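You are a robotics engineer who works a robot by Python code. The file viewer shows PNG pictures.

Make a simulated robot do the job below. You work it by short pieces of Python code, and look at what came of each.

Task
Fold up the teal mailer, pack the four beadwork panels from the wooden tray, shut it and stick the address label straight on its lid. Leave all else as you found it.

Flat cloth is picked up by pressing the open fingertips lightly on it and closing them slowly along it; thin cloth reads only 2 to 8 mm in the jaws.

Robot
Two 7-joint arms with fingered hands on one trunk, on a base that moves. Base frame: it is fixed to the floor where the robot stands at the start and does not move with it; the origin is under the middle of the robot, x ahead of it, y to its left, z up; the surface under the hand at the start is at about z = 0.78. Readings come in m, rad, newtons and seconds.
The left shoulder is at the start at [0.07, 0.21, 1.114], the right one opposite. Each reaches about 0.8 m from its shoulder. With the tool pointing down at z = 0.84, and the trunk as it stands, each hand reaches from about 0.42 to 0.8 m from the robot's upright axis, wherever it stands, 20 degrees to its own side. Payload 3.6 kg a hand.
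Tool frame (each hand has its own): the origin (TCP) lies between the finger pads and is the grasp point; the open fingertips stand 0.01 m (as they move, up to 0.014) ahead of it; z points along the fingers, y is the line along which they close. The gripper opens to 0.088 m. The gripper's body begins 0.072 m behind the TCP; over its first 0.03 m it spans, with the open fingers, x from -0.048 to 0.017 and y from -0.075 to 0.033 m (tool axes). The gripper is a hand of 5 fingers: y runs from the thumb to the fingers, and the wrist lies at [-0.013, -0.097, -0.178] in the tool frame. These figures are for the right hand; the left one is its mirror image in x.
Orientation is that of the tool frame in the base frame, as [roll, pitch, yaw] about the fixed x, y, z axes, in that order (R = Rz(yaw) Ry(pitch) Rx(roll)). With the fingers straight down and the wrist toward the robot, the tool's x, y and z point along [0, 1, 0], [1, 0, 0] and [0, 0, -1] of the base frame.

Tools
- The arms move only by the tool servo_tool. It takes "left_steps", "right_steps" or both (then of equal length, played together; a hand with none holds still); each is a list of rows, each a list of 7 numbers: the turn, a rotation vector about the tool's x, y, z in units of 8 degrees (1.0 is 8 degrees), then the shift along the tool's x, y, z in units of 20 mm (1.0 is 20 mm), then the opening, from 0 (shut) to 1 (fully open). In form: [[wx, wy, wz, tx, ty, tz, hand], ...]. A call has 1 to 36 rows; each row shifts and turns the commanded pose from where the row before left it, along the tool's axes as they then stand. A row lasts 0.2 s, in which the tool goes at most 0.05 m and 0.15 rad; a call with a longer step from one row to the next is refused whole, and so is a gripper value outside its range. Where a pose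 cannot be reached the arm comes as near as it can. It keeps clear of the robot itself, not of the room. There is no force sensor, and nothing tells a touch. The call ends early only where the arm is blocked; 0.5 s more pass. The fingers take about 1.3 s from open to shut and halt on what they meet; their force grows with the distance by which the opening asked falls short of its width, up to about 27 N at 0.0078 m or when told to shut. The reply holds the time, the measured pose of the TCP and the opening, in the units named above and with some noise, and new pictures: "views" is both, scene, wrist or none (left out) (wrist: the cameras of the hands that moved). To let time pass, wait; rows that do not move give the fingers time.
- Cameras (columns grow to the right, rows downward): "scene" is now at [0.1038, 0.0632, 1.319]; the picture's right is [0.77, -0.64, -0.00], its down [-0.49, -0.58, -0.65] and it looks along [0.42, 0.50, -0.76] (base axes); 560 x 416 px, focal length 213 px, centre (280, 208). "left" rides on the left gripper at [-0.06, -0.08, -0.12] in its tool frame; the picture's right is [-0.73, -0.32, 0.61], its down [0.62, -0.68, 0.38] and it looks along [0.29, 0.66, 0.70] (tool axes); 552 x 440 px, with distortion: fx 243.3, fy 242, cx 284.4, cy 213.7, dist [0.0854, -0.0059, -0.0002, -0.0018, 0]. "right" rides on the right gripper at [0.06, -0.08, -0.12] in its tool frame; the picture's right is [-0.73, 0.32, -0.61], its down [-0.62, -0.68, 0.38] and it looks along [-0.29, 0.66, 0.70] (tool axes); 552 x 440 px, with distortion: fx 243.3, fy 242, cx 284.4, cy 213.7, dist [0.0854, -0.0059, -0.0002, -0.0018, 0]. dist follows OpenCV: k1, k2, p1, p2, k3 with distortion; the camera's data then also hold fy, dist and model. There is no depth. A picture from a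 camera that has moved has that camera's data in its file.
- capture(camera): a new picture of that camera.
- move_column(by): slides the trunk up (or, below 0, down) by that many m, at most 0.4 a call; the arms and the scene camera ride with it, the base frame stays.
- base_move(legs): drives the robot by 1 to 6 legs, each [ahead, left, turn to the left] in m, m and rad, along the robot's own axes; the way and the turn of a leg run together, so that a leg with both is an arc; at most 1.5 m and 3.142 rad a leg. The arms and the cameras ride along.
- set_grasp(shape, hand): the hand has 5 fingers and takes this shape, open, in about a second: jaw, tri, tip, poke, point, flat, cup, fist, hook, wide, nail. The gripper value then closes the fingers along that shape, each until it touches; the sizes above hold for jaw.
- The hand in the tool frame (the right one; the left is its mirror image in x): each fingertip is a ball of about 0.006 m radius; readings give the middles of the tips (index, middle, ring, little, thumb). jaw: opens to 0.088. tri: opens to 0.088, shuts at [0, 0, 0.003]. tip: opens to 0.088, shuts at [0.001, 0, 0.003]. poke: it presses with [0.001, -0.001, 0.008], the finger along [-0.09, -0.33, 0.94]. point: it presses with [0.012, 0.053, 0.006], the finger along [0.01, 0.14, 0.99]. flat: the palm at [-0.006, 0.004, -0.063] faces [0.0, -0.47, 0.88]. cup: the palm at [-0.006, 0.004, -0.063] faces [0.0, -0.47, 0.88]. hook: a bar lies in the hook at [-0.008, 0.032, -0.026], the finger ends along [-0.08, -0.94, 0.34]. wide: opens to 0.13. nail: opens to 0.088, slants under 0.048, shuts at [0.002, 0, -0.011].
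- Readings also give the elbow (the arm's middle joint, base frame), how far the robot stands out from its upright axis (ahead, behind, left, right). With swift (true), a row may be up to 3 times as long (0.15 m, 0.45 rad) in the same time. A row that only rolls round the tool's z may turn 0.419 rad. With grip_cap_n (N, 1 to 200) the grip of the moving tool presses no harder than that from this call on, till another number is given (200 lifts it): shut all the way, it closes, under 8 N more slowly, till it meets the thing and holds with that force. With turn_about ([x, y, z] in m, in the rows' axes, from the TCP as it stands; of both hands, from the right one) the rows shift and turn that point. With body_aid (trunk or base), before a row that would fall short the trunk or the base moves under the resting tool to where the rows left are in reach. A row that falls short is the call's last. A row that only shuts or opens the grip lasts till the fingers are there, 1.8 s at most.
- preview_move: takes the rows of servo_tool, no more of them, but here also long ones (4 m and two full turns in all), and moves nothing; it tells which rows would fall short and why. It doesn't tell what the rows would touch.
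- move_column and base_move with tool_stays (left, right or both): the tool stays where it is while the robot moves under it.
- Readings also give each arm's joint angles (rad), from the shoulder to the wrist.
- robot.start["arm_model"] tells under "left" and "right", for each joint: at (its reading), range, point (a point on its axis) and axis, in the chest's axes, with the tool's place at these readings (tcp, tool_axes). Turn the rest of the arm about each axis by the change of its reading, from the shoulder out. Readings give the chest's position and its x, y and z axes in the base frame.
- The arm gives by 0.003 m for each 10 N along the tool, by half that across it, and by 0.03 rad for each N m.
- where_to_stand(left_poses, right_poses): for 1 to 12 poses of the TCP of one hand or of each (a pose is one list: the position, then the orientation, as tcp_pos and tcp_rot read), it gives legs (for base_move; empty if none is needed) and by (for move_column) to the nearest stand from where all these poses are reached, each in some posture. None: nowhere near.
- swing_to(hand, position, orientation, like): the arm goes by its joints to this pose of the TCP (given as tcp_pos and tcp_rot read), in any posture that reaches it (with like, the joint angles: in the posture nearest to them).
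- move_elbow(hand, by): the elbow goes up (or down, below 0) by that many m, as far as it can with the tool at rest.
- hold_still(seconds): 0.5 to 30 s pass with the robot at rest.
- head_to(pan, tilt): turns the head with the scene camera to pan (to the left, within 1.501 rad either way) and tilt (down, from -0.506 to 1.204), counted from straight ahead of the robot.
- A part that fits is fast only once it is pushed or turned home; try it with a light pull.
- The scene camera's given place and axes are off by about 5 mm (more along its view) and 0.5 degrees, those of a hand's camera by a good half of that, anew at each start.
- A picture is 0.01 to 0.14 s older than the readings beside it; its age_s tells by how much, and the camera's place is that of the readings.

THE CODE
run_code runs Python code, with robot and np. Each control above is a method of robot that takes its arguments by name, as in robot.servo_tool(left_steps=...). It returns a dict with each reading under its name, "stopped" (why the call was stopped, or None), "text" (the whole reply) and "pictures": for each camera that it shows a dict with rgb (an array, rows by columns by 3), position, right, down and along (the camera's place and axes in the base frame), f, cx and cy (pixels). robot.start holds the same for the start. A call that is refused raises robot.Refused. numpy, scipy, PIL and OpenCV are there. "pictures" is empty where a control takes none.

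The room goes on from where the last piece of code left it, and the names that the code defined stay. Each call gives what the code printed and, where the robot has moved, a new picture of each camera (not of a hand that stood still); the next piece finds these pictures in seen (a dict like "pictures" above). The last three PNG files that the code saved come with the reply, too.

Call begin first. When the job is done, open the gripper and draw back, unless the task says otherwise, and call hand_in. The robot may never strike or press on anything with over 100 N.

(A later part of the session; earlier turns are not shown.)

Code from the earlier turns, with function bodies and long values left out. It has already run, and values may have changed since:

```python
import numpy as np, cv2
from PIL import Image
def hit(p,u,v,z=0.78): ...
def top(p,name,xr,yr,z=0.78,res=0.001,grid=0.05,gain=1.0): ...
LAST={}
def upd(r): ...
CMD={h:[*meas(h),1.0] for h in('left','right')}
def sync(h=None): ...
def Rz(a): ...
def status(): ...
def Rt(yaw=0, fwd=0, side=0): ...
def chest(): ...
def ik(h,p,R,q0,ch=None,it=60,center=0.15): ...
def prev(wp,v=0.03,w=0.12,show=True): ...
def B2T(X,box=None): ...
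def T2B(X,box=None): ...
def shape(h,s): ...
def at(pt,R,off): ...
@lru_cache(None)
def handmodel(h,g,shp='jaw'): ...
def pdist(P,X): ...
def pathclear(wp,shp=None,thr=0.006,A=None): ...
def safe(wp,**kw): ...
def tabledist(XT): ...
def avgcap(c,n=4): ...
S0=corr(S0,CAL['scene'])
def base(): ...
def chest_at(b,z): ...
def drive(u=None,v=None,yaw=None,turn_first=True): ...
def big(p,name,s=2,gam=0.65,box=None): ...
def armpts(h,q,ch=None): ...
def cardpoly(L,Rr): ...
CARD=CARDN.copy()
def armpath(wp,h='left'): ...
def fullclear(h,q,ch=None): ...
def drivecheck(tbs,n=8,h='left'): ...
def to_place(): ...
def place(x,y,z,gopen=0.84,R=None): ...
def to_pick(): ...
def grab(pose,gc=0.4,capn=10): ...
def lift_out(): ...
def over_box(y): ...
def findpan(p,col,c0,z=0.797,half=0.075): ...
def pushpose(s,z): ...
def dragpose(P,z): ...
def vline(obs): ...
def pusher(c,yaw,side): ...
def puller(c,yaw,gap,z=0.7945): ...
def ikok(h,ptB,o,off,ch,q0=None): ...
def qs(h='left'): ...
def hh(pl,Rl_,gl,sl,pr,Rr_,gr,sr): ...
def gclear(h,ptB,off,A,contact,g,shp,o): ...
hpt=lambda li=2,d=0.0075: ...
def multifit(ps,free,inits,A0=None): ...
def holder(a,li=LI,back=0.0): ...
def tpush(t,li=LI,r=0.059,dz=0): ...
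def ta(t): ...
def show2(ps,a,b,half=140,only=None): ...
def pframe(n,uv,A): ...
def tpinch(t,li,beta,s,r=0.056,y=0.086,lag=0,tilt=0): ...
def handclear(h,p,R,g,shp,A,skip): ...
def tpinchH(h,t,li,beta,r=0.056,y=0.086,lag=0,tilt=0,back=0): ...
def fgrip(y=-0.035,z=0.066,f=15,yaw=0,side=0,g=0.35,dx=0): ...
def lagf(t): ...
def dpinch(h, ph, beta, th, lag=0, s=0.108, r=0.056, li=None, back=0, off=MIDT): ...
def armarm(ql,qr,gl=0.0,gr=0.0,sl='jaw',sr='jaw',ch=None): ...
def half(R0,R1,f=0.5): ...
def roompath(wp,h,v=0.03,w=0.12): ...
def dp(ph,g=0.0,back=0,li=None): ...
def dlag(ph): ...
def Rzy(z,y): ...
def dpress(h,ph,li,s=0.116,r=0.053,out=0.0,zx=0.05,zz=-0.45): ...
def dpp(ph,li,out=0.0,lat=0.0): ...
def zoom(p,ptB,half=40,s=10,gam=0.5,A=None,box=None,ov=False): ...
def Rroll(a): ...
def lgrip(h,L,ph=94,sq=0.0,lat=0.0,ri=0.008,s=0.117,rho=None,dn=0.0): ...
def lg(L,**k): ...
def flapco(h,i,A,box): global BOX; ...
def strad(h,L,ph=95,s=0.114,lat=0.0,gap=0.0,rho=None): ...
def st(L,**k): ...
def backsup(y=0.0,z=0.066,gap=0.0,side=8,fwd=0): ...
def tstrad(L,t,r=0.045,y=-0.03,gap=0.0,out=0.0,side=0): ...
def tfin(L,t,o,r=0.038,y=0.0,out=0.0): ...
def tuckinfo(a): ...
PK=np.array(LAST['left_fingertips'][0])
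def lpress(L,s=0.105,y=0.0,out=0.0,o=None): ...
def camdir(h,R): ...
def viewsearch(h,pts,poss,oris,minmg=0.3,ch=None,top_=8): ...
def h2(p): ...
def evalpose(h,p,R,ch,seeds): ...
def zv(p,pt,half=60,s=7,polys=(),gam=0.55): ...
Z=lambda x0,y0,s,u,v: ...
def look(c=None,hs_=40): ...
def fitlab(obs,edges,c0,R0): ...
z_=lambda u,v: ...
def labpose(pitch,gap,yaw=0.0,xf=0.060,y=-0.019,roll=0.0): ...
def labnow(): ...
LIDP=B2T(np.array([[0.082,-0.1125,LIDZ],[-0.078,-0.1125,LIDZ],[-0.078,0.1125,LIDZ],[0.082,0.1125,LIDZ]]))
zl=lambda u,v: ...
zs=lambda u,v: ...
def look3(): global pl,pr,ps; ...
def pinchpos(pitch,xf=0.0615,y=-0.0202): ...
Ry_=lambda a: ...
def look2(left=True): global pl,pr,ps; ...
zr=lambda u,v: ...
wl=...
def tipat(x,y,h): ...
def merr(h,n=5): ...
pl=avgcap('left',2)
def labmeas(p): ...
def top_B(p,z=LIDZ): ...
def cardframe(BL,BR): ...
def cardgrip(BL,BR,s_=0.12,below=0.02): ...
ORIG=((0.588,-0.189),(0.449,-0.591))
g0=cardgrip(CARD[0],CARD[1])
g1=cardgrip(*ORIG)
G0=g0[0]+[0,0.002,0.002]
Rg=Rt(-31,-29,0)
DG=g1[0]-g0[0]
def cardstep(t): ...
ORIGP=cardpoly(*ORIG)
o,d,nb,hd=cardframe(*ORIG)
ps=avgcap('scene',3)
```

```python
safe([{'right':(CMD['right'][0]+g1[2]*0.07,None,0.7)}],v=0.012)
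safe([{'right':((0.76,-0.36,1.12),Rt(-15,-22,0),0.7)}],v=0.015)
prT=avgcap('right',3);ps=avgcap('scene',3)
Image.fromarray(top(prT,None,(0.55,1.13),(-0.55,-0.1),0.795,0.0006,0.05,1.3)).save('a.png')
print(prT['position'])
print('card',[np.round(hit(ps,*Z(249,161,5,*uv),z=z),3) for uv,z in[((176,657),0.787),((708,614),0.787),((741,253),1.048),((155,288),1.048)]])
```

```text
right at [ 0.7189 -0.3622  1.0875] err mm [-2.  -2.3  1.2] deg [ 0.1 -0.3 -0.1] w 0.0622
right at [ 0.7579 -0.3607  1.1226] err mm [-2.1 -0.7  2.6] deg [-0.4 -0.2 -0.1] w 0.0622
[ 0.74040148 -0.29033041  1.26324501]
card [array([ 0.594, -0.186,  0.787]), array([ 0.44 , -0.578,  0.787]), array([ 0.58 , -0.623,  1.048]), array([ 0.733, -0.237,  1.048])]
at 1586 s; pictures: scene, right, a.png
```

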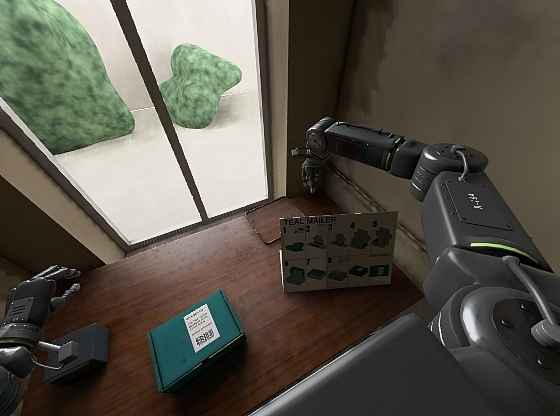

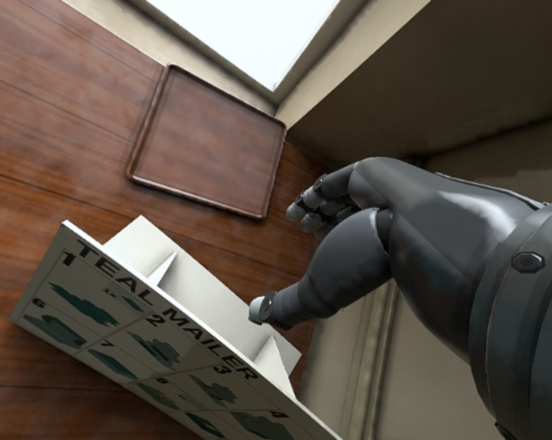

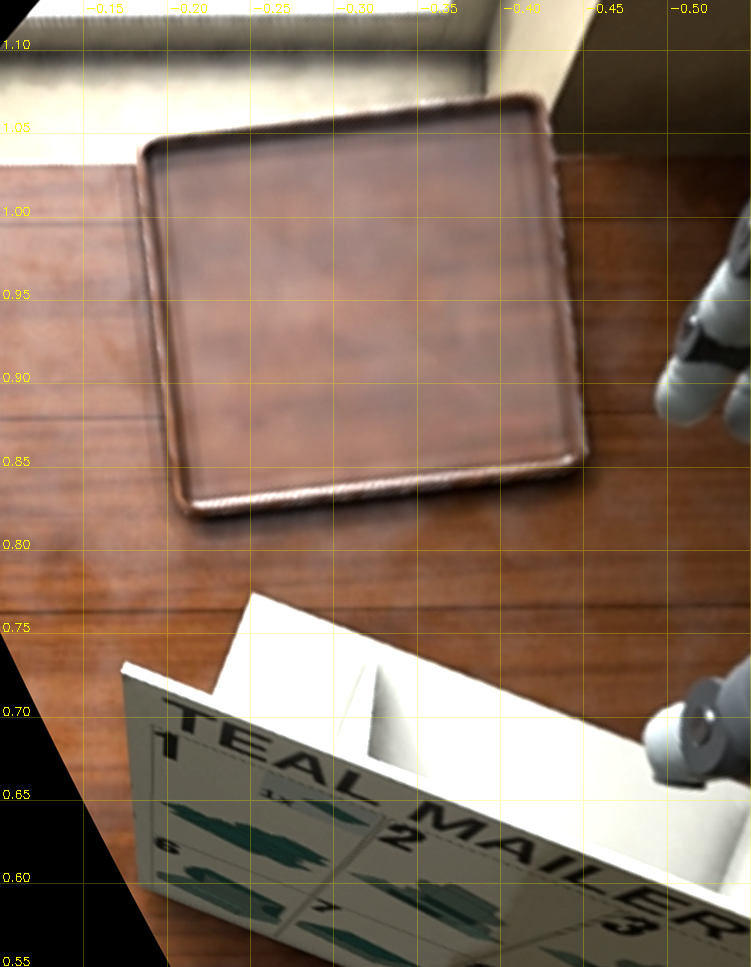

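```python
CARD=np.array([[0.594,-0.186,0.787],[0.44,-0.58,0.787],[0.58,-0.629,1.049],[0.734,-0.237,1.049]])
TA=np.array([0.856,-0.36,0.7935]);TB=np.array([0.806,-0.345,0.7935])
def fc(h,q,ch):
    X,r,p,R=armpts(h,q,ch);S,N=handmodel(h,0.0,'jaw');XH=np.vstack([X,p+S[:,:3]@R.T]);rr=np.r_[r,S[:,3]];XB=T2B(XH)
    bx=np.linalg.norm(np.maximum(0,np.abs(XB-[0,0,0.043])-[0.086,0.128,0.043]),axis=1)-rr
    return float((pdist(CARD,XH)-rr).min()),float(bx.min()),float((tabledist(X)-r).min())
res=[]
for b in[(0.22,-0.05,-30),(0.24,-0.08,-40),(0.24,-0.12,-45),(0.246,-0.171,-60)]:
    for z in(1.1,1.2):
        ch=chest_at(b,z)
        for o in[(-70,25,0),(-70,40,0),(-90,25,0),(-90,40,0),(-110,30,0),(-90,35,15),(-90,35,-15)]:
            R=Rt(*o);q=np.array([1.2,0.7,-1.4,1.0,1.6,-0.5,-0.3]);E=[];C_=[]
            for t in(TA,TB):
                q,e,mg,el=ik('left',at(t,R,PK),R,q,ch,it=30);E.append((e,mg));C_.append(fc('left',q,ch))
            E=np.array(E);C_=np.min(C_,0)
            if E[:,0].max()<0.001: res.append((min(C_[0],C_[1],0.06)+0.1*min(E[:,1].min(),0.4),b,z,o,np.round(E[:,1].min(),2),np.round(C_,3),np.round(q,1)))
res.sort(key=lambda x:-x[0])
for x in res[:16]: print(x[1:])
print(LAST['left_joint angles'])
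```

```text
((0.24, -0.08, -40), 1.2, (-90, 25, 0), np.float64(0.71), array([0.07 , 0.067, 0.05 ]), array([ 0.6,  0.6, -0.9,  1.2,  1.9, -0.5, -1.2]))
((0.24, -0.12, -45), 1.2, (-90, 25, 0), np.float64(0.74), array([0.07 , 0.075, 0.05 ]), array([ 0.4,  0.8, -0.7,  1.3,  2. , -0.5, -1.2]))
((0.246, -0.171, -60), 1.1, (-90, 35, 15), np.float64(0.63), array([0.077, 0.127, 0.027]), array([ 0.5,  1.7, -1.4,  1.9,  1.1,  0.5, -0.1]))
((0.246, -0.171, -60), 1.2, (-90, 25, 0), np.float64(0.43), array([0.07 , 0.097, 0.05 ]), array([-0.4,  1. ,  0. ,  1.6,  2.2, -0.5, -1.5]))
((0.246, -0.171, -60), 1.2, (-90, 35, 15), np.float64(0.73), array([0.077, 0.144, 0.027]), array([ 0.5,  1.4, -1.5,  1.6,  1.1,  0.7, -0.2]))
((0.24, -0.12, -45), 1.1, (-90, 25, 0), np.float64(0.78), array([0.07 , 0.053, 0.05 ]), array([ 0.7,  1.1, -1. ,  1.6,  1.9, -0.4, -0.9]))
((0.246, -0.171, -60), 1.2, (-90, 35, -15), np.float64(0.37), array([0.088, 0.055, 0.035]), array([-0.3,  0.8,  0.1,  1.4,  2.3, -0.8, -1.5]))
((0.24, -0.12, -45), 1.2, (-70, 40, 0), np.float64(1.0), array([0.05 , 0.067, 0.031]), array([ 0.6,  1. , -1.3,  1.5,  1.5,  0.4, -0.4]))
((0.246, -0.171, -60), 1.2, (-70, 40, 0), np.float64(0.7), array([0.05 , 0.085, 0.031]), array([-0.5,  1.1, -0.3,  1.7,  1.2,  0.5, -0.2]))
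((0.246, -0.171, -60), 1.2, (-110, 30, 0), np.float64(0.3), array([0.092, 0.101, 0.044]), array([-0.1,  1. , -0.1,  1.3,  2.4, -1. , -1.8]))
((0.24, -0.08, -40), 1.2, (-70, 40, 0), np.float64(1.02), array([0.05 , 0.048, 0.031]), array([ 0.6,  0.7, -1.2,  1.3,  1.4,  0.2, -0.3]))
((0.24, -0.12, -45), 1.2, (-90, 35, -15), np.float64(0.46), array([0.088, 0.042, 0.035]), array([ 0.4,  0.7, -0.4,  1.1,  2.2, -0.8, -1.4]))
((0.24, -0.08, -40), 1.1, (-70, 25, 0), np.float64(0.84), array([0.042, 0.042, 0.05 ]), array([ 0.8,  0.9, -1.2,  1.7,  0.6, -0.4,  0.5]))
((0.24, -0.12, -45), 1.1, (-70, 25, 0), np.float64(0.68), array([0.042, 0.058, 0.05 ]), array([ 0.7,  1.1, -1. ,  1.8,  0.6, -0.3,  0.7]))
((0.246, -0.171, -60), 1.2, (-70, 25, 0), np.float64(0.62), array([0.042, 0.096, 0.05 ]), array([-0.5,  1. , -0. ,  1.8,  0.4, -0.1,  0.5]))
((0.24, -0.08, -40), 1.2, (-70, 25, 0), np.float64(1.02), array([0.042, 0.056, 0.05 ]), array([ 0.5,  0.7, -0.9,  1.4,  0.8, -0.3,  0.1]))
[0.145, 1.375, -0.679, 2.271, 2.531, 0.674, -1.323]
at 1586 s; pictures: none, as the robot has not moved
```

```python
wr=[{'right':((0.70,-0.27,1.19),Rt(5,10,0),0.7)},{'right':((0.66,-0.15,1.30),Rt(20,50,0),0.7)},{'right':((0.64,-0.11,1.40),Rt(25,70,0),0.7)}]
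armpath(wr,'right');roompath(wr,'right');safe(wr,v=0.03)
wl=[{'left':((0.75,0.16,1.15),Rt(-40,35,0),1.0)}];roompath(wl,'left');CMD['left'][2]=1.0
shape('left','jaw');safe(wl,v=0.03);shape('left','poke');status();print(LAST['left_fingertips'])
TS=(0.24,-0.08,-40)
q=np.array(LAST['right_joint angles'])
for b,z in[((0.176,0.009,-20),1.39),((0.176,0.009,-40),1.39),(TS,1.39),(TS,1.2)]:
    ch=chest_at(b,z);X,r_,p,R=armpts('right',q,ch);print(b,z,np.round(fc('right',q,ch),3),'wall',round((X[:,1]+0.69-r_).min(),3),np.round(p,2))
```

```text
card 0.087 box 0.446 margin 0.00 ikerr 0.0429
right wall 0.133 dispenser 0.694 table 0.332
right hand would fall short: row 13, 14, 15, 16 (row 13: joint 4 at its end (1 is at the shoulder); short by 0.008 m and 0.035 rad; the last pose is in reach with the trunk moved by -0.15 m; with body_aid the robot looks for a place from which the rows are in reach)
Traceback (most recent call last):
  File "code356", line 2, in <module>
    armpath(wr,'right');roompath(wr,'right');safe(wr,v=0.03)
                                             ~~~~^^^^^^^^^^^
  File "code68", line 3, in safe
    if not prev(wp,kw.get('v',0.03),kw.get('w',0.12)): raise RuntimeError('NOT RUN: out of reach')
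                                                       ^^^^^^^^^^^^^^^^^^^^^^^^^^^^^^^^^^^^^^^^^^^
RuntimeError: NOT RUN: out of reach
at 1586 s; pictures: scene
```

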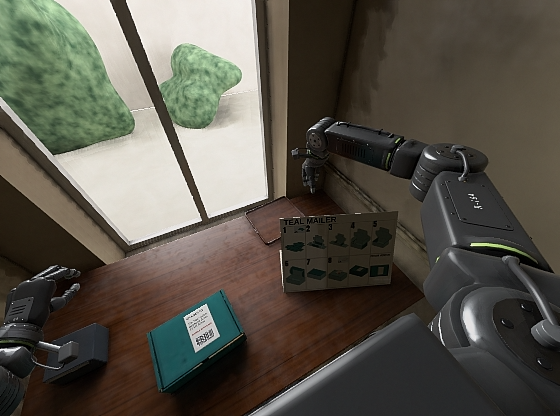

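```python
wr=[{'right':((0.74,-0.27,1.19),Rt(5,10,0),0.7)},{'right':((0.76,-0.16,1.31),Rt(15,45,0),0.7)},{'right':((0.75,-0.09,1.44),Rt(25,70,0),0.7)}]
armpath(wr,'right');roompath(wr,'right');safe(wr,v=0.03)
wl=[{'left':((0.75,0.16,1.15),Rt(-40,35,0),1.0)}];roompath(wl,'left')
shape('left','jaw');safe(wl,v=0.03);shape('left','poke');upd(robot.hold_still(seconds=0.5));status();print(LAST['left_fingertips'])
TS=(0.24,-0.08,-40)
q=np.array(LAST['right_joint angles'])
for b,z in[((0.176,0.009,-20),1.39),((0.176,0.009,-40),1.39),(TS,1.39),(TS,1.2)]:
    ch=chest_at(b,z);X,r_,p,R=armpts('right',q,ch);print(b,z,np.round(fc('right',q,ch),3),'wall',round((X[:,1]+0.69-r_).min(),3),np.round(p,2))
```

```text
card 0.088 box 0.462 margin 0.24 ikerr 0.0000
right wall 0.153 dispenser 0.703 table 0.332
right at [ 0.7486 -0.0903  1.4399] err mm [-1.4 -0.3 -0.1] deg [ 0.1 -0.1  0. ] w 0.0622
left wall 0.085 dispenser 0.317 table 0.333
left at [0.7467 0.1609 1.1551] err mm [-3.3  0.9  5.1] deg [-0.1 -0.3 -0.2] w 0.0855
left [0.7469 0.1607 1.1529] z [ 0.44 -0.37 -0.82] y [ 0.62 -0.53  0.58] w 0.0 poke q [1.295, 1.066, -1.705, 1.864, 2.868, 0.138, -1.499] elbow [0.41  0.474 1.34 ]
right [ 0.7484 -0.0908  1.4408] z [ 0.85  0.4  -0.34] y [0.31 0.14 0.94] w 0.0622 jaw q [1.264, 0.969, -1.145, 2.192, -0.23, -0.719, 1.552] elbow [ 0.435 -0.44   1.345]
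base [0.176 0.009 0.   ] 0.1 chest z 1.3924 out [0.606, 0.267, 0.534, 0.518]
[[-0.0017, 0.0008, 0.0016], [0.0084, -0.0033, -0.0396], [0.0208, -0.0067, -0.0463], [0.0309, -0.0062, -0.0526], [-0.004, -0.0026, -0.0336]]
(0.176, 0.009, -20) 1.39 [0.372 0.562 0.507] wall 0.126 [ 0.67 -0.28  1.44]
(0.176, 0.009, -40) 1.39 [0.392 0.616 0.559] wall 0.127 [ 0.55 -0.43  1.44]
(0.24, -0.08, -40) 1.39 [0.365 0.632 0.535] wall 0.038 [ 0.61 -0.52  1.44]
(0.24, -0.08, -40) 1.2 [0.189 0.501 0.359] wall 0.038 [ 0.61 -0.52  1.25]
at 1596 s; pictures: scene, right, left
```

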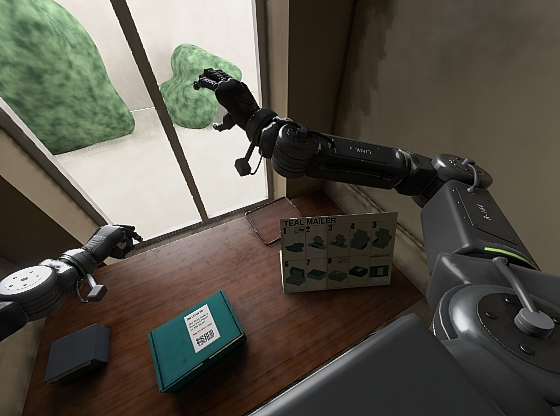

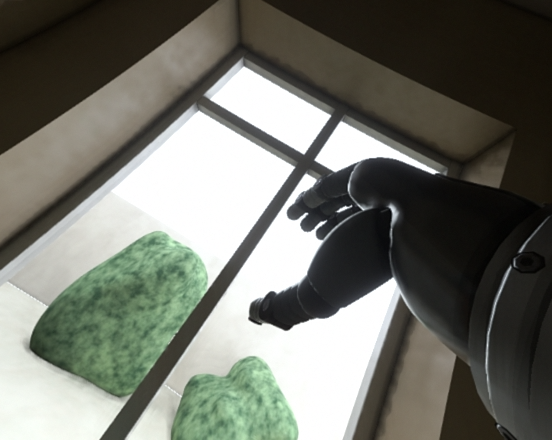

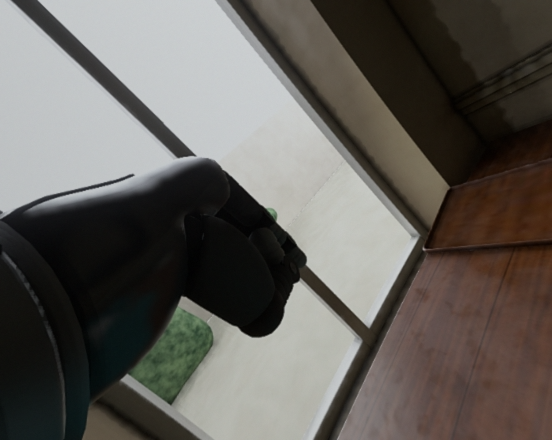

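```python
r=upd(robot.move_elbow(hand='right',by=-0.15));r=upd(robot.move_elbow(hand='left',by=-0.06));sync();status()
q=np.array(LAST['right_joint angles']);ok=True
for b,z in[((0.176,0.009,-20),1.39),((0.176,0.009,-40),1.39),(TS,1.39),(TS,1.2)]:
    ch=chest_at(b,z);X,r_,p,R=armpts('right',q,ch);w=(X[:,1]+0.69-r_).min();print(b,z,np.round(fc('right',q,ch),3),'wall',round(w,3),np.round(p,2));ok&=w>0.07
if ok:
    r=upd(robot.base_move(legs=[[0.0,0.0,float(np.radians(TS[2]-base()[2]))]],tool_stays='left'));print(r['stopped'],r['text'][:200]);sync();status()
```

```text
left [0.747  0.1612 1.1528] z [ 0.44 -0.37 -0.82] y [ 0.62 -0.53  0.58] w 0.0 poke q [1.3, 1.066, -1.707, 1.866, 2.869, 0.138, -1.499] elbow [0.41  0.474 1.34 ]
right [ 0.7485 -0.0902  1.4409] z [ 0.85  0.39 -0.34] y [0.31 0.15 0.94] w 0.0622 jaw q [0.682, 0.487, -0.363, 2.194, 0.251, -0.73, 0.515] elbow [ 0.438 -0.334  1.194]
base [0.176 0.009 0.   ] 0.1 chest z 1.3914 out [0.606, 0.267, 0.534, 0.415]
(0.176, 0.009, -20) 1.39 [0.302 0.492 0.353] wall 0.222 [ 0.67 -0.28  1.44]
(0.176, 0.009, -40) 1.39 [0.393 0.575 0.394] wall 0.203 [ 0.55 -0.43  1.44]
(0.24, -0.08, -40) 1.39 [0.335 0.599 0.371] wall 0.114 [ 0.61 -0.52  1.44]
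(0.24, -0.08, -40) 1.2 [0.19  0.494 0.196] wall 0.114 [ 0.61 -0.52  1.25]
None time: 1603.8
left_tcp_pos: [0.6384, 0.4206, 1.1525]
left_tcp_rot: [2.527, 0.001, 1.239]
left_gripper_width: 0.0
left_shape: poke
left_fingertips: [[-0.0025, -0.0006, 0.0017], [0.0084, -0.0033, -0.0396
left [0.7467 0.1639 1.1525] z [ 0.44 -0.37 -0.82] y [ 0.63 -0.52  0.58] w 0.0 poke q [0.714, 2.07, -1.676, 2.159, 1.639, 0.641, -0.15] elbow [0.483 0.396 1.48 ]
right [ 0.5521 -0.434   1.4409] z [ 0.91 -0.24 -0.34] y [ 0.33 -0.08  0.94] w 0.0622 jaw q [0.684, 0.487, -0.365, 2.187, 0.251, -0.726, 0.515] elbow [ 0.16  -0.425  1.193]
base [0.173 0.009 0.   ] -40.0 chest z 1.3909 out [0.605, 0.267, 0.563, 0.414]
at 1604 s; pictures: scene, right
```

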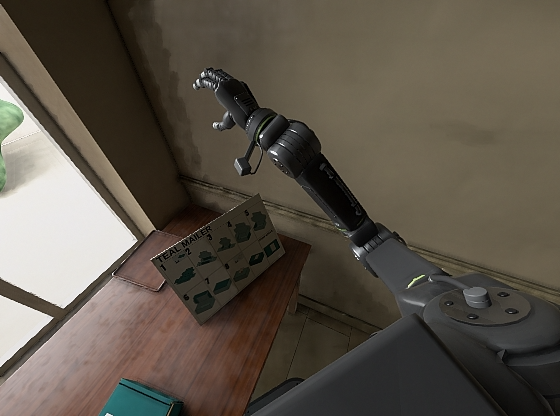

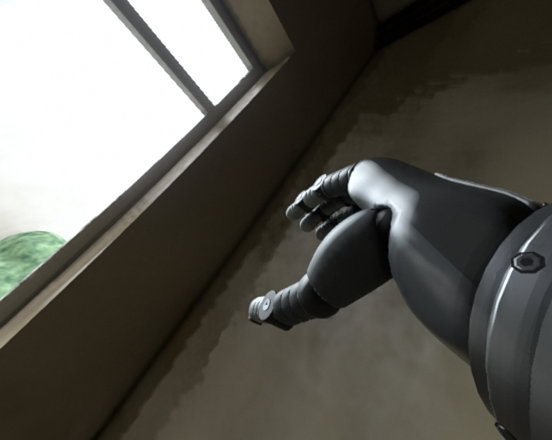

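```python
for i in range(2):
    r=upd(robot.move_elbow(hand='left',by=-0.1));print(LAST['left_joint angles'])
sync();drive(TS[0],TS[1],None)
q=np.array(LAST['left_joint angles']);ch=chest_at(base(),1.2);c_=fc('left',q,ch);print(c_)
assert min(c_)>0.05
r=upd(robot.move_column(by=float(1.2-chest()[0][2])));print(r['stopped']);sync()
r=upd(robot.head_to(pan=0.6,tilt=0.75));status()
```

```text
[1.532, 2.222, -2.1, 2.157, 1.276, 0.162, -0.017]
[1.775, 2.318, -2.183, 2.154, -0.593, 0.065, 1.761]
drive None [  0.243  -0.076 -39.621] out [0.603, 0.267, 0.546, 0.414]
(0.3054038297074641, 0.12236003349194727, 0.2029166503257839)
None
left [0.8144 0.0745 0.9596] z [ 0.44 -0.37 -0.82] y [ 0.63 -0.52  0.58] w 0.0 poke q [1.784, 2.321, -2.192, 2.15, -0.604, 0.066, 1.765] elbow [0.441 0.34  1.146]
right [ 0.6208 -0.5231  1.2487] z [ 0.91 -0.24 -0.34] y [ 0.33 -0.08  0.94] w 0.0622 jaw q [0.67, 0.487, -0.365, 2.187, 0.246, -0.714, 0.515] elbow [ 0.224 -0.511  1.002]
base [ 0.243 -0.076  0.   ] -39.6 chest z 1.2031 out [0.605, 0.267, 0.546, 0.415]
at 1614 s; pictures: scene, right, left
```

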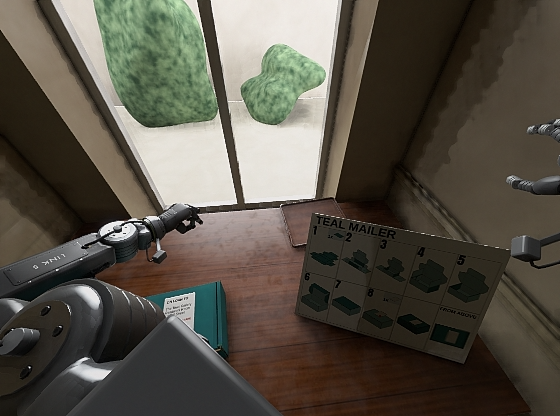

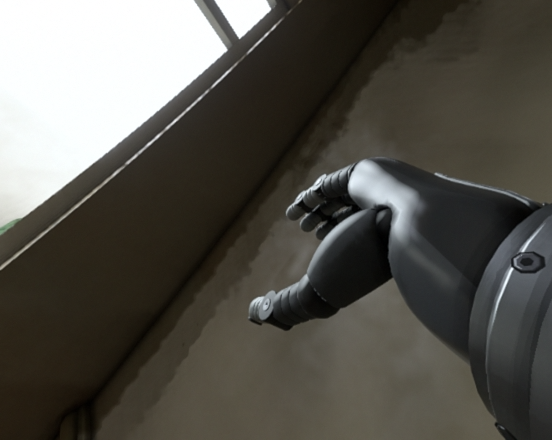

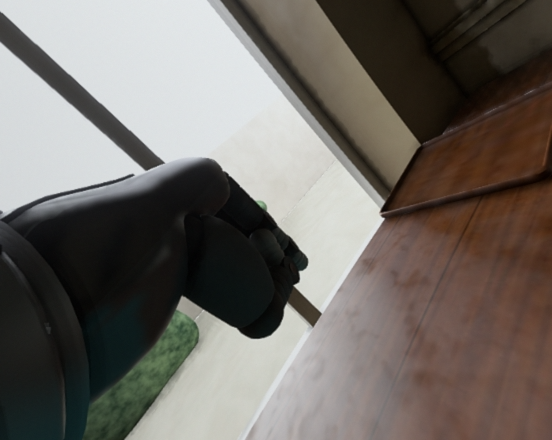

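```python
RTY=Rt(-90,25,0)
wl=[{'left':((0.86,-0.05,0.93),Rt(-65,30,0),1.0)},{'left':((0.87,-0.18,0.88),RTY,1.0)}]
armpath(wl,'left');roompath(wl,'left');safe(wl,v=0.02);status()
print(fc('left',np.array(LAST['left_joint angles']),chest()))
wl=[{'left':(at(TA+[0.01,0,0.04],RTY,PK),RTY,1.0)},{'left':(at(TA,RTY,PK),RTY,1.0)},{'left':(at(TB,RTY,PK),RTY,1.0)}]
armpath(wl,'left');print(prev(wl))
```

```text
card 0.154 box 0.118 margin 0.00 ikerr 0.0168
left wall 0.255 dispenser 0.230 table 0.071
left at [ 0.8718 -0.1816  0.8801] err mm [ 1.8 -1.6  0.1] deg [-0.1  0.1 -0. ] w 0.0
left [ 0.8718 -0.1816  0.8801] z [-0.   -0.42 -0.91] y [ 0.   -0.91  0.42] w 0.0 poke q [1.581, 1.134, -2.262, 1.403, 0.265, 0.576, 1.073] elbow [0.716 0.15  1.179]
right [ 0.6207 -0.5232  1.2486] z [ 0.91 -0.24 -0.34] y [ 0.33 -0.08  0.94] w 0.0622 jaw q [0.689, 0.489, -0.365, 2.192, 0.253, -0.733, 0.518] elbow [ 0.226 -0.515  1.003]
base [ 0.243 -0.076  0.   ] -39.6 chest z 1.1972 out [0.605, 0.267, 0.548, 0.415]
(0.15207852860335688, 0.15223151724977552, 0.13653185392400638)
card 0.070 box 0.144 margin 0.35 ikerr 0.0000
True
at 1618 s; pictures: scene, left
```

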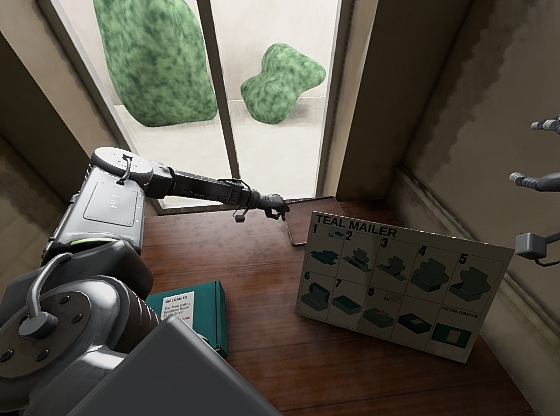

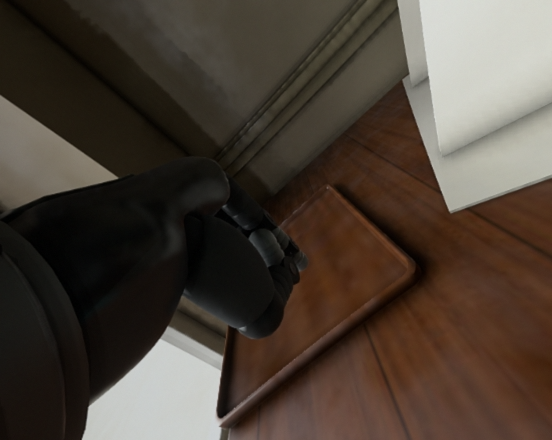

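```python
safe([{'left':(at(TA+[0.008,0,0.04],RTY,PK),RTY,1.0),'v':0.02},{'left':(at(TA+[0.008,0,0.012],RTY,PK),RTY,1.0),'v':0.01},{'left':(at(TA+[0.008,0,0.0005],RTY,PK),RTY,1.0),'v':0.003}])
def trayview(nm='a.png'):
    global pl
    pl=avgcap('left',3);im=top(pl,None,(0.72,1.12),(-0.5,-0.12),0.796,0.0005,0.05,2.0)
    T0=np.array([[0.794,-0.187],[0.794,-0.436],[1.023,-0.436],[1.023,-0.187]])
    cv2.polylines(im,[np.array([[(-0.12-v)/0.0005,(1.12-u)/0.0005] for u,v in T0]).astype(np.int32)],True,(0,255,0),1);Image.fromarray(im).save(nm)
trayview('a.png')
safe([{'left':(at((TA+TB)/2+[-0.003,0,0.0],RTY,PK),RTY,1.0)}],v=0.003)
trayview('b.png')
```

```text
left at [ 0.8669 -0.36    0.7969] err mm [ 1.3 -1.   0.1] deg [-0.  -0.   0.1] w 0.0
left at [ 0.8326 -0.3515  0.7967] err mm [ 3.  -0.   0.4] deg [-0.   0.1  0. ] w 0.0
at 1625 s; pictures: scene, left, a.png, b.png
```

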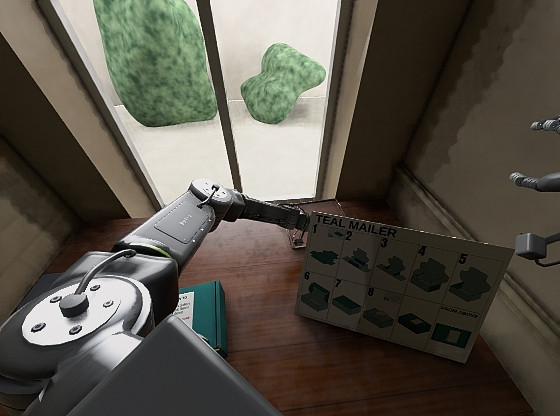

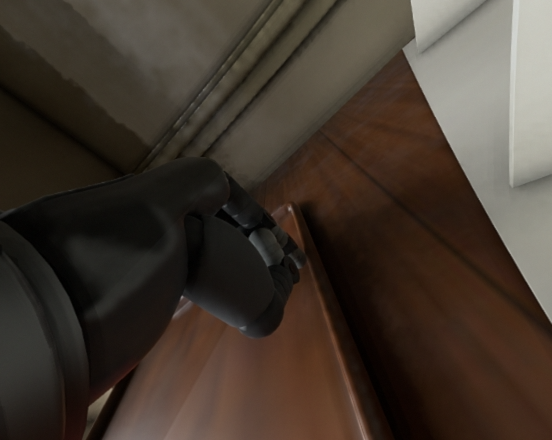

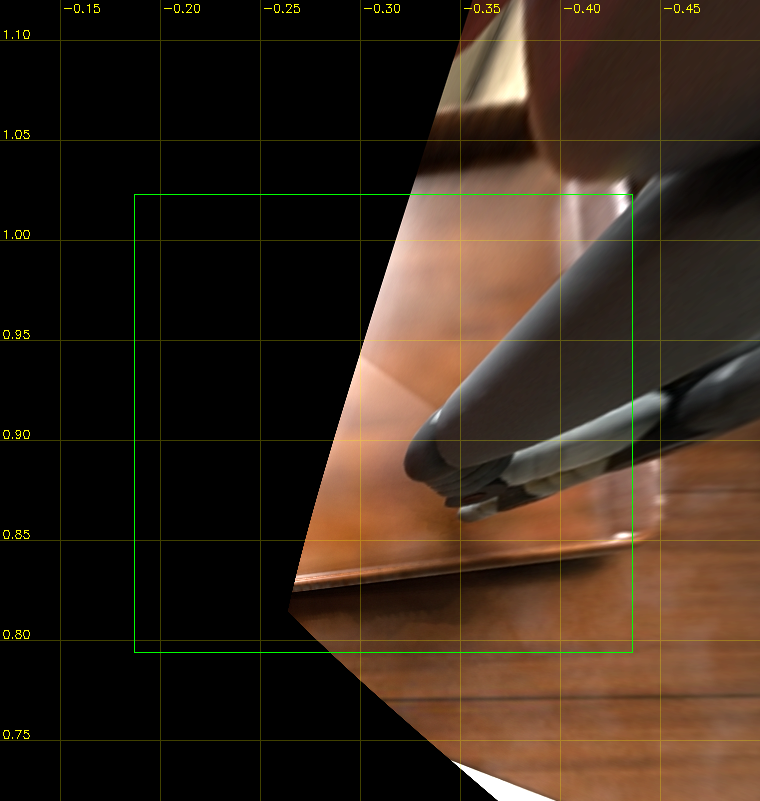

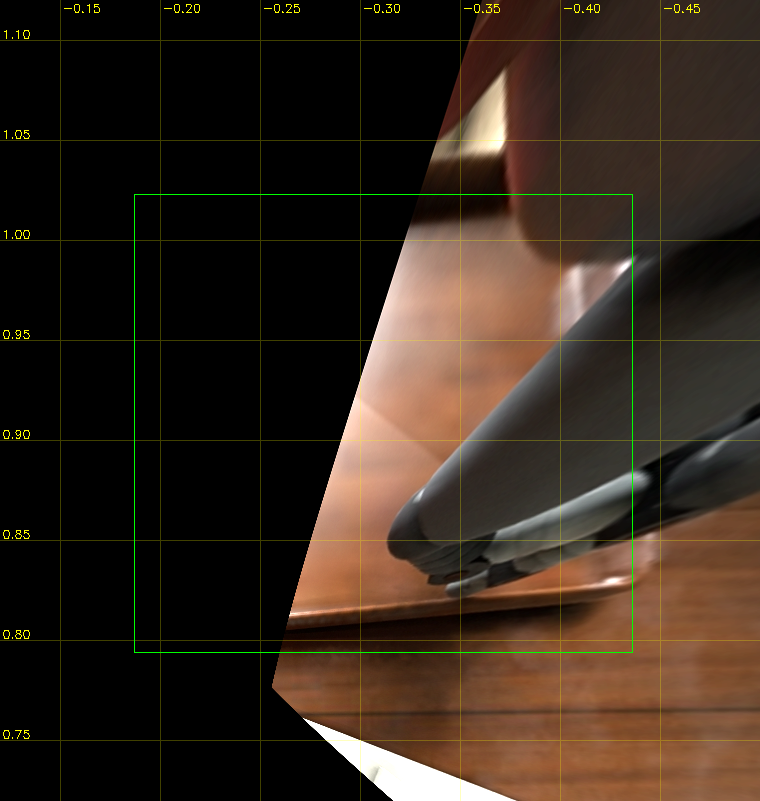

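```python
z_=0.7935
wl=[{'left':(at([0.838,-0.355,z_],RTY,PK),RTY,1.0),'v':0.005},{'left':(at([0.842,-0.39,z_],RTY,PK),RTY,1.0),'v':0.006},{'left':(at([0.806,-0.381,z_],RTY,PK),RTY,1.0),'v':0.003}]
armpath(wl,'left');safe(wl)
trayview('b.png')
```

```text
card 0.066 box 0.152 margin 0.59 ikerr 0.0000
left at [ 0.8093 -0.3816  0.7968] err mm [ 1.7 -1.6  0.5] deg [-0.  -0.   0.1] w 0.0
at 1630 s; pictures: scene, left, b.png
```

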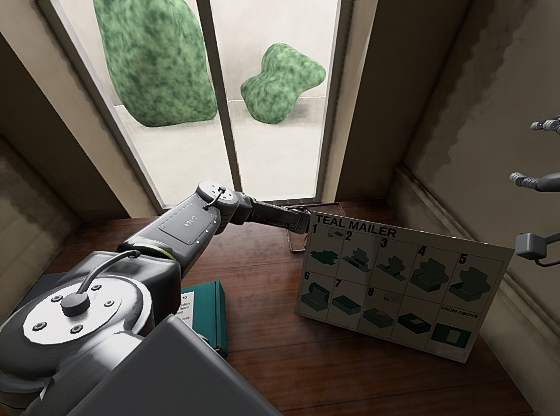

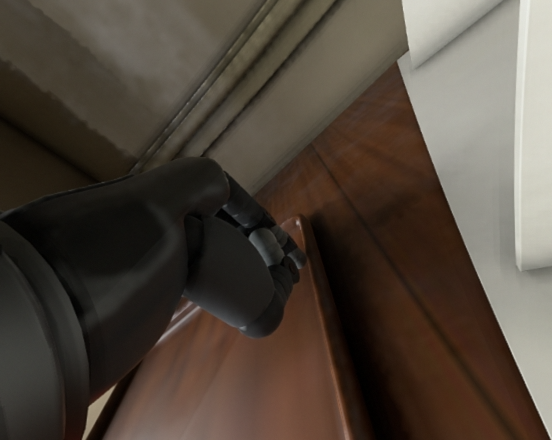

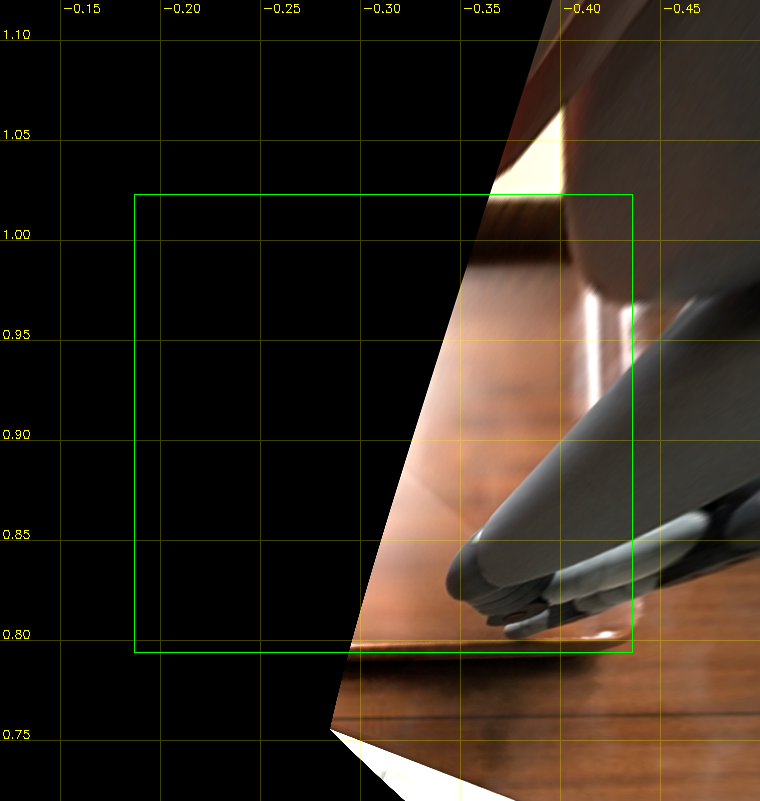

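```python
wl=[{'left':(at([0.82,-0.381,z_+0.003],RTY,PK),RTY,1.0),'v':0.005},{'left':(at([0.84,-0.37,0.84],RTY,PK),RTY,1.0),'v':0.012},{'left':((0.87,-0.2,0.89),RTY,1.0),'v':0.02},{'left':((0.86,-0.14,0.95),Rt(-80,10,0),1.0),'v':0.02}]
armpath(wl,'left');safe(wl);trayview('b.png');status()
```

```text
card 0.068 box 0.159 margin 0.00 ikerr 0.0003
left at [ 0.8629 -0.1416  0.9517] err mm [ 2.9 -1.6  1.7] deg [-0.   0.2 -0. ] w 0.0
left [ 0.8629 -0.1416  0.9517] z [ 0.03 -0.17 -0.98] y [ 0.17 -0.97  0.17] w 0.0 poke q [2.185, 1.29, -2.585, 1.74, -0.808, 0.426, 2.276] elbow [0.691 0.202 1.232]
right [ 0.6206 -0.5229  1.2476] z [ 0.91 -0.24 -0.34] y [ 0.33 -0.08  0.94] w 0.0622 jaw q [0.698, 0.489, -0.365, 2.19, 0.257, -0.738, 0.518] elbow [ 0.229 -0.515  1.   ]
base [ 0.243 -0.076  0.   ] -39.6 chest z 1.1938 out [0.605, 0.267, 0.569, 0.415]
at 1636 s; pictures: scene, left, b.png
```

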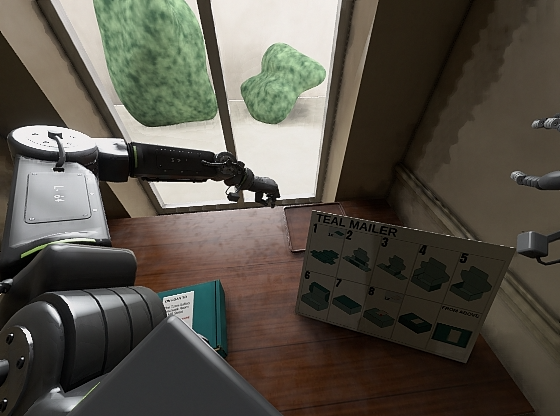

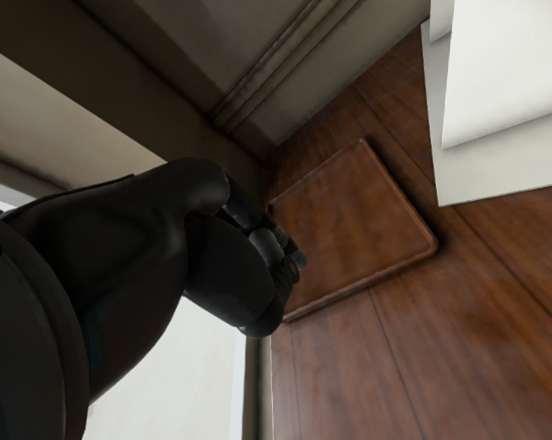

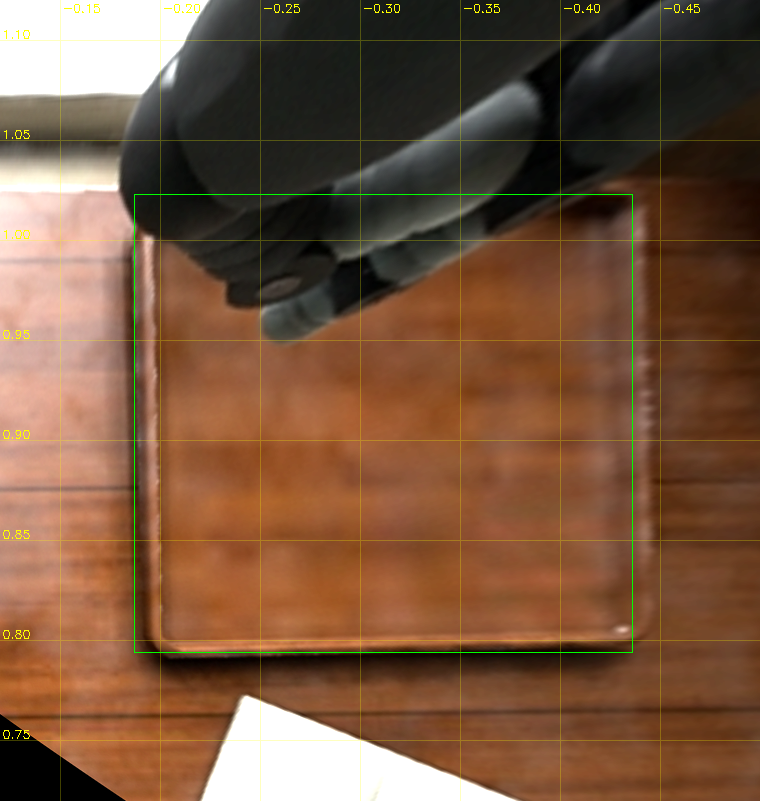

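```python
wl=[{'left':((0.85,0.0,0.98),Rt(-55,25,0),1.0)}];armpath(wl,'left');safe(wl,v=0.025)
r=upd(robot.move_column(by=0.12));print(r['stopped']);sync()
print(drivecheck([(0.03,-0.02,-39.6),(0.03,-0.02,-12)],h='left'),drivecheck([(0.03,-0.02,-39.6),(0.03,-0.02,-12)],h='right'))
drive(0.03,-0.02,None);status()
```

```text
card 0.150 box 0.174 margin 0.02 ikerr 0.0000
left at [ 0.85   -0.0012  0.9809] err mm [ 0.  -1.2  0.9] deg [-0.1 -0.2  0.1] w 0.0
None
drive to (0.03, -0.02, -39.6) card 0.200 box 0.204
drive to (0.03, -0.02, -12) card 0.258 box 0.205
drive to (0.03, -0.02, -39.6) card 0.265 box 0.557
drive to (0.03, -0.02, -12) card 0.300 box 0.491
0.20018820061031645 0.2652943614476129
drive None [ 2.9000e-02 -2.2000e-02 -3.9793e+01] out [0.603, 0.267, 0.573, 0.415]
left [0.6359 0.0579 1.1016] z [ 0.25 -0.35 -0.9 ] y [ 0.52 -0.74  0.43] w 0.0 poke q [1.922, 2.012, -2.128, 2.04, -1.381, 0.384, 2.653] elbow [0.326 0.38  1.272]
right [ 0.4052 -0.462   1.3687] z [ 0.91 -0.24 -0.34] y [ 0.33 -0.08  0.94] w 0.0622 jaw q [0.674, 0.487, -0.365, 2.189, 0.246, -0.719, 0.515] elbow [ 0.014 -0.453  1.126]
base [ 0.029 -0.022  0.   ] -39.8 chest z 1.3222 out [0.603, 0.267, 0.573, 0.415]
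at 1642 s; pictures: scene, right, left
```

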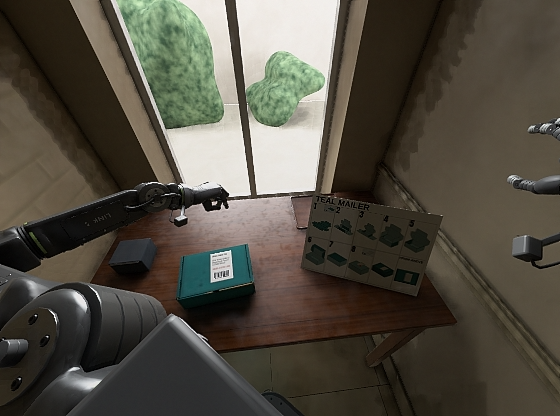

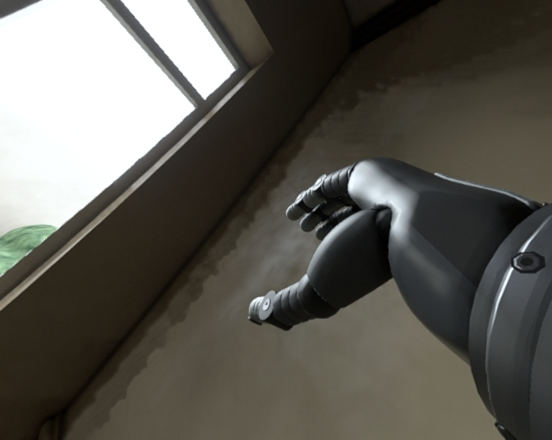

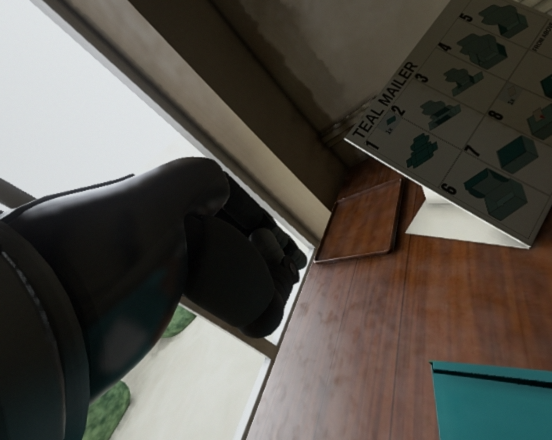

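```python
drive(None,None,-15)
shape('left','jaw');shape('right','jaw')
pts=B2T(np.array([[0.085,-0.125,0.085],[-0.085,-0.125,0.0],[-0.085,0.125,0.0],[0.085,0.125,0.085]]))
poss=[(u,v,z) for u in(0.48,0.52,0.56,0.6) for v in(0.25,0.3,0.35) for z in(0.93,0.97,1.01)]
oris=[(y,f,s_) for y in(-50,-30,-10) for f in(0,15,30) for s_ in(0,20)]
vs=viewsearch('left',pts,poss,oris,minmg=0.1,top_=5);status()
```

```text
drive None [  0.027  -0.019 -15.099] out [0.606, 0.267, 0.573, 0.415]
(33959, (0.56, 0.3, 0.93), (-50, 0, 0), array([0.47, 0.32, 1.05]), 0.29)
(29134, (0.56, 0.3, 0.97), (-50, 0, 0), array([0.47, 0.32, 1.09]), 0.35)
(28338, (0.48, 0.3, 0.97), (-30, 15, 0), array([0.36, 0.3 , 1.06]), 0.11)
(26750, (0.48, 0.35, 0.97), (-30, 0, 0), array([0.39, 0.34, 1.09]), 0.2)
(26627, (0.48, 0.3, 1.01), (-30, 15, 0), array([0.36, 0.3 , 1.1 ]), 0.12)
left [0.5487 0.3049 1.0998] z [ 0.37 -0.21 -0.91] y [ 0.78 -0.45  0.42] w 0.0877 jaw q [1.922, 2.012, -2.128, 2.04, -1.381, 0.384, 2.653] elbow [0.13  0.468 1.27 ]
right [ 0.5576 -0.2651  1.368 ] z [ 0.93  0.16 -0.34] y [0.34 0.06 0.94] w 0.0834 jaw q [0.675, 0.487, -0.365, 2.189, 0.246, -0.719, 0.515] elbow [ 0.196 -0.421  1.122]
base [ 0.027 -0.019  0.   ] -15.1 chest z 1.322 out [0.609, 0.267, 0.574, 0.414]
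at 1646 s; pictures: scene, right, left
```

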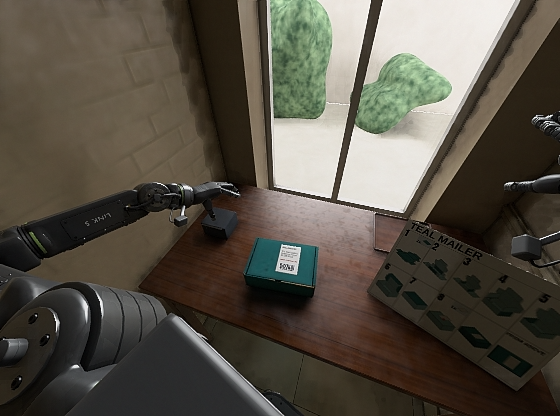

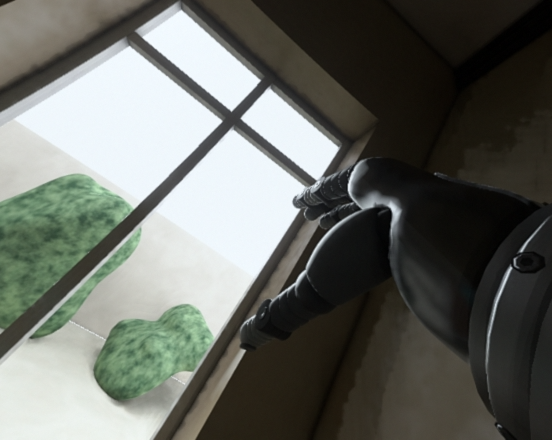

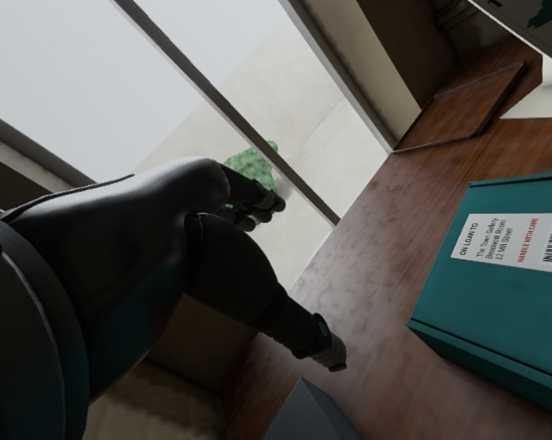

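```python
wl=[{'left':((0.54,0.30,0.97),Rt(-48,5,0),1.0)}];roompath(wl,'left');pathclear(wl,thr=0.05)
if prev(wl): safe(wl,v=0.02)
upd(robot.hold_still(seconds=5))
pl=avgcap('left',4);big(pl,'a.png',2,0.6)
ps=avgcap('scene',4)
a=top(S0,None,(0.33,1.1),(-0.7,0.68),0.78,0.0014,0.1,1.6);b_=top(ps,None,(0.33,1.1),(-0.7,0.68),0.78,0.0014,0.1,1.6)
Image.fromarray(np.vstack([a,b_])).save('b.png')
Image.fromarray(zv(ps,B2T(np.array([0,0,0.05])),50,9,[LIDP],0.7)).save('c.png')
```

```text
left wall 0.123 dispenser 0.169 table 0.177
left 9 {}
left at [0.5393 0.3005 0.9698] err mm [-0.7  0.5 -0.2] deg [-0.   0.1  0. ] w 0.0877
at 1652 s; pictures: scene, left, a.png, b.png, c.png
```

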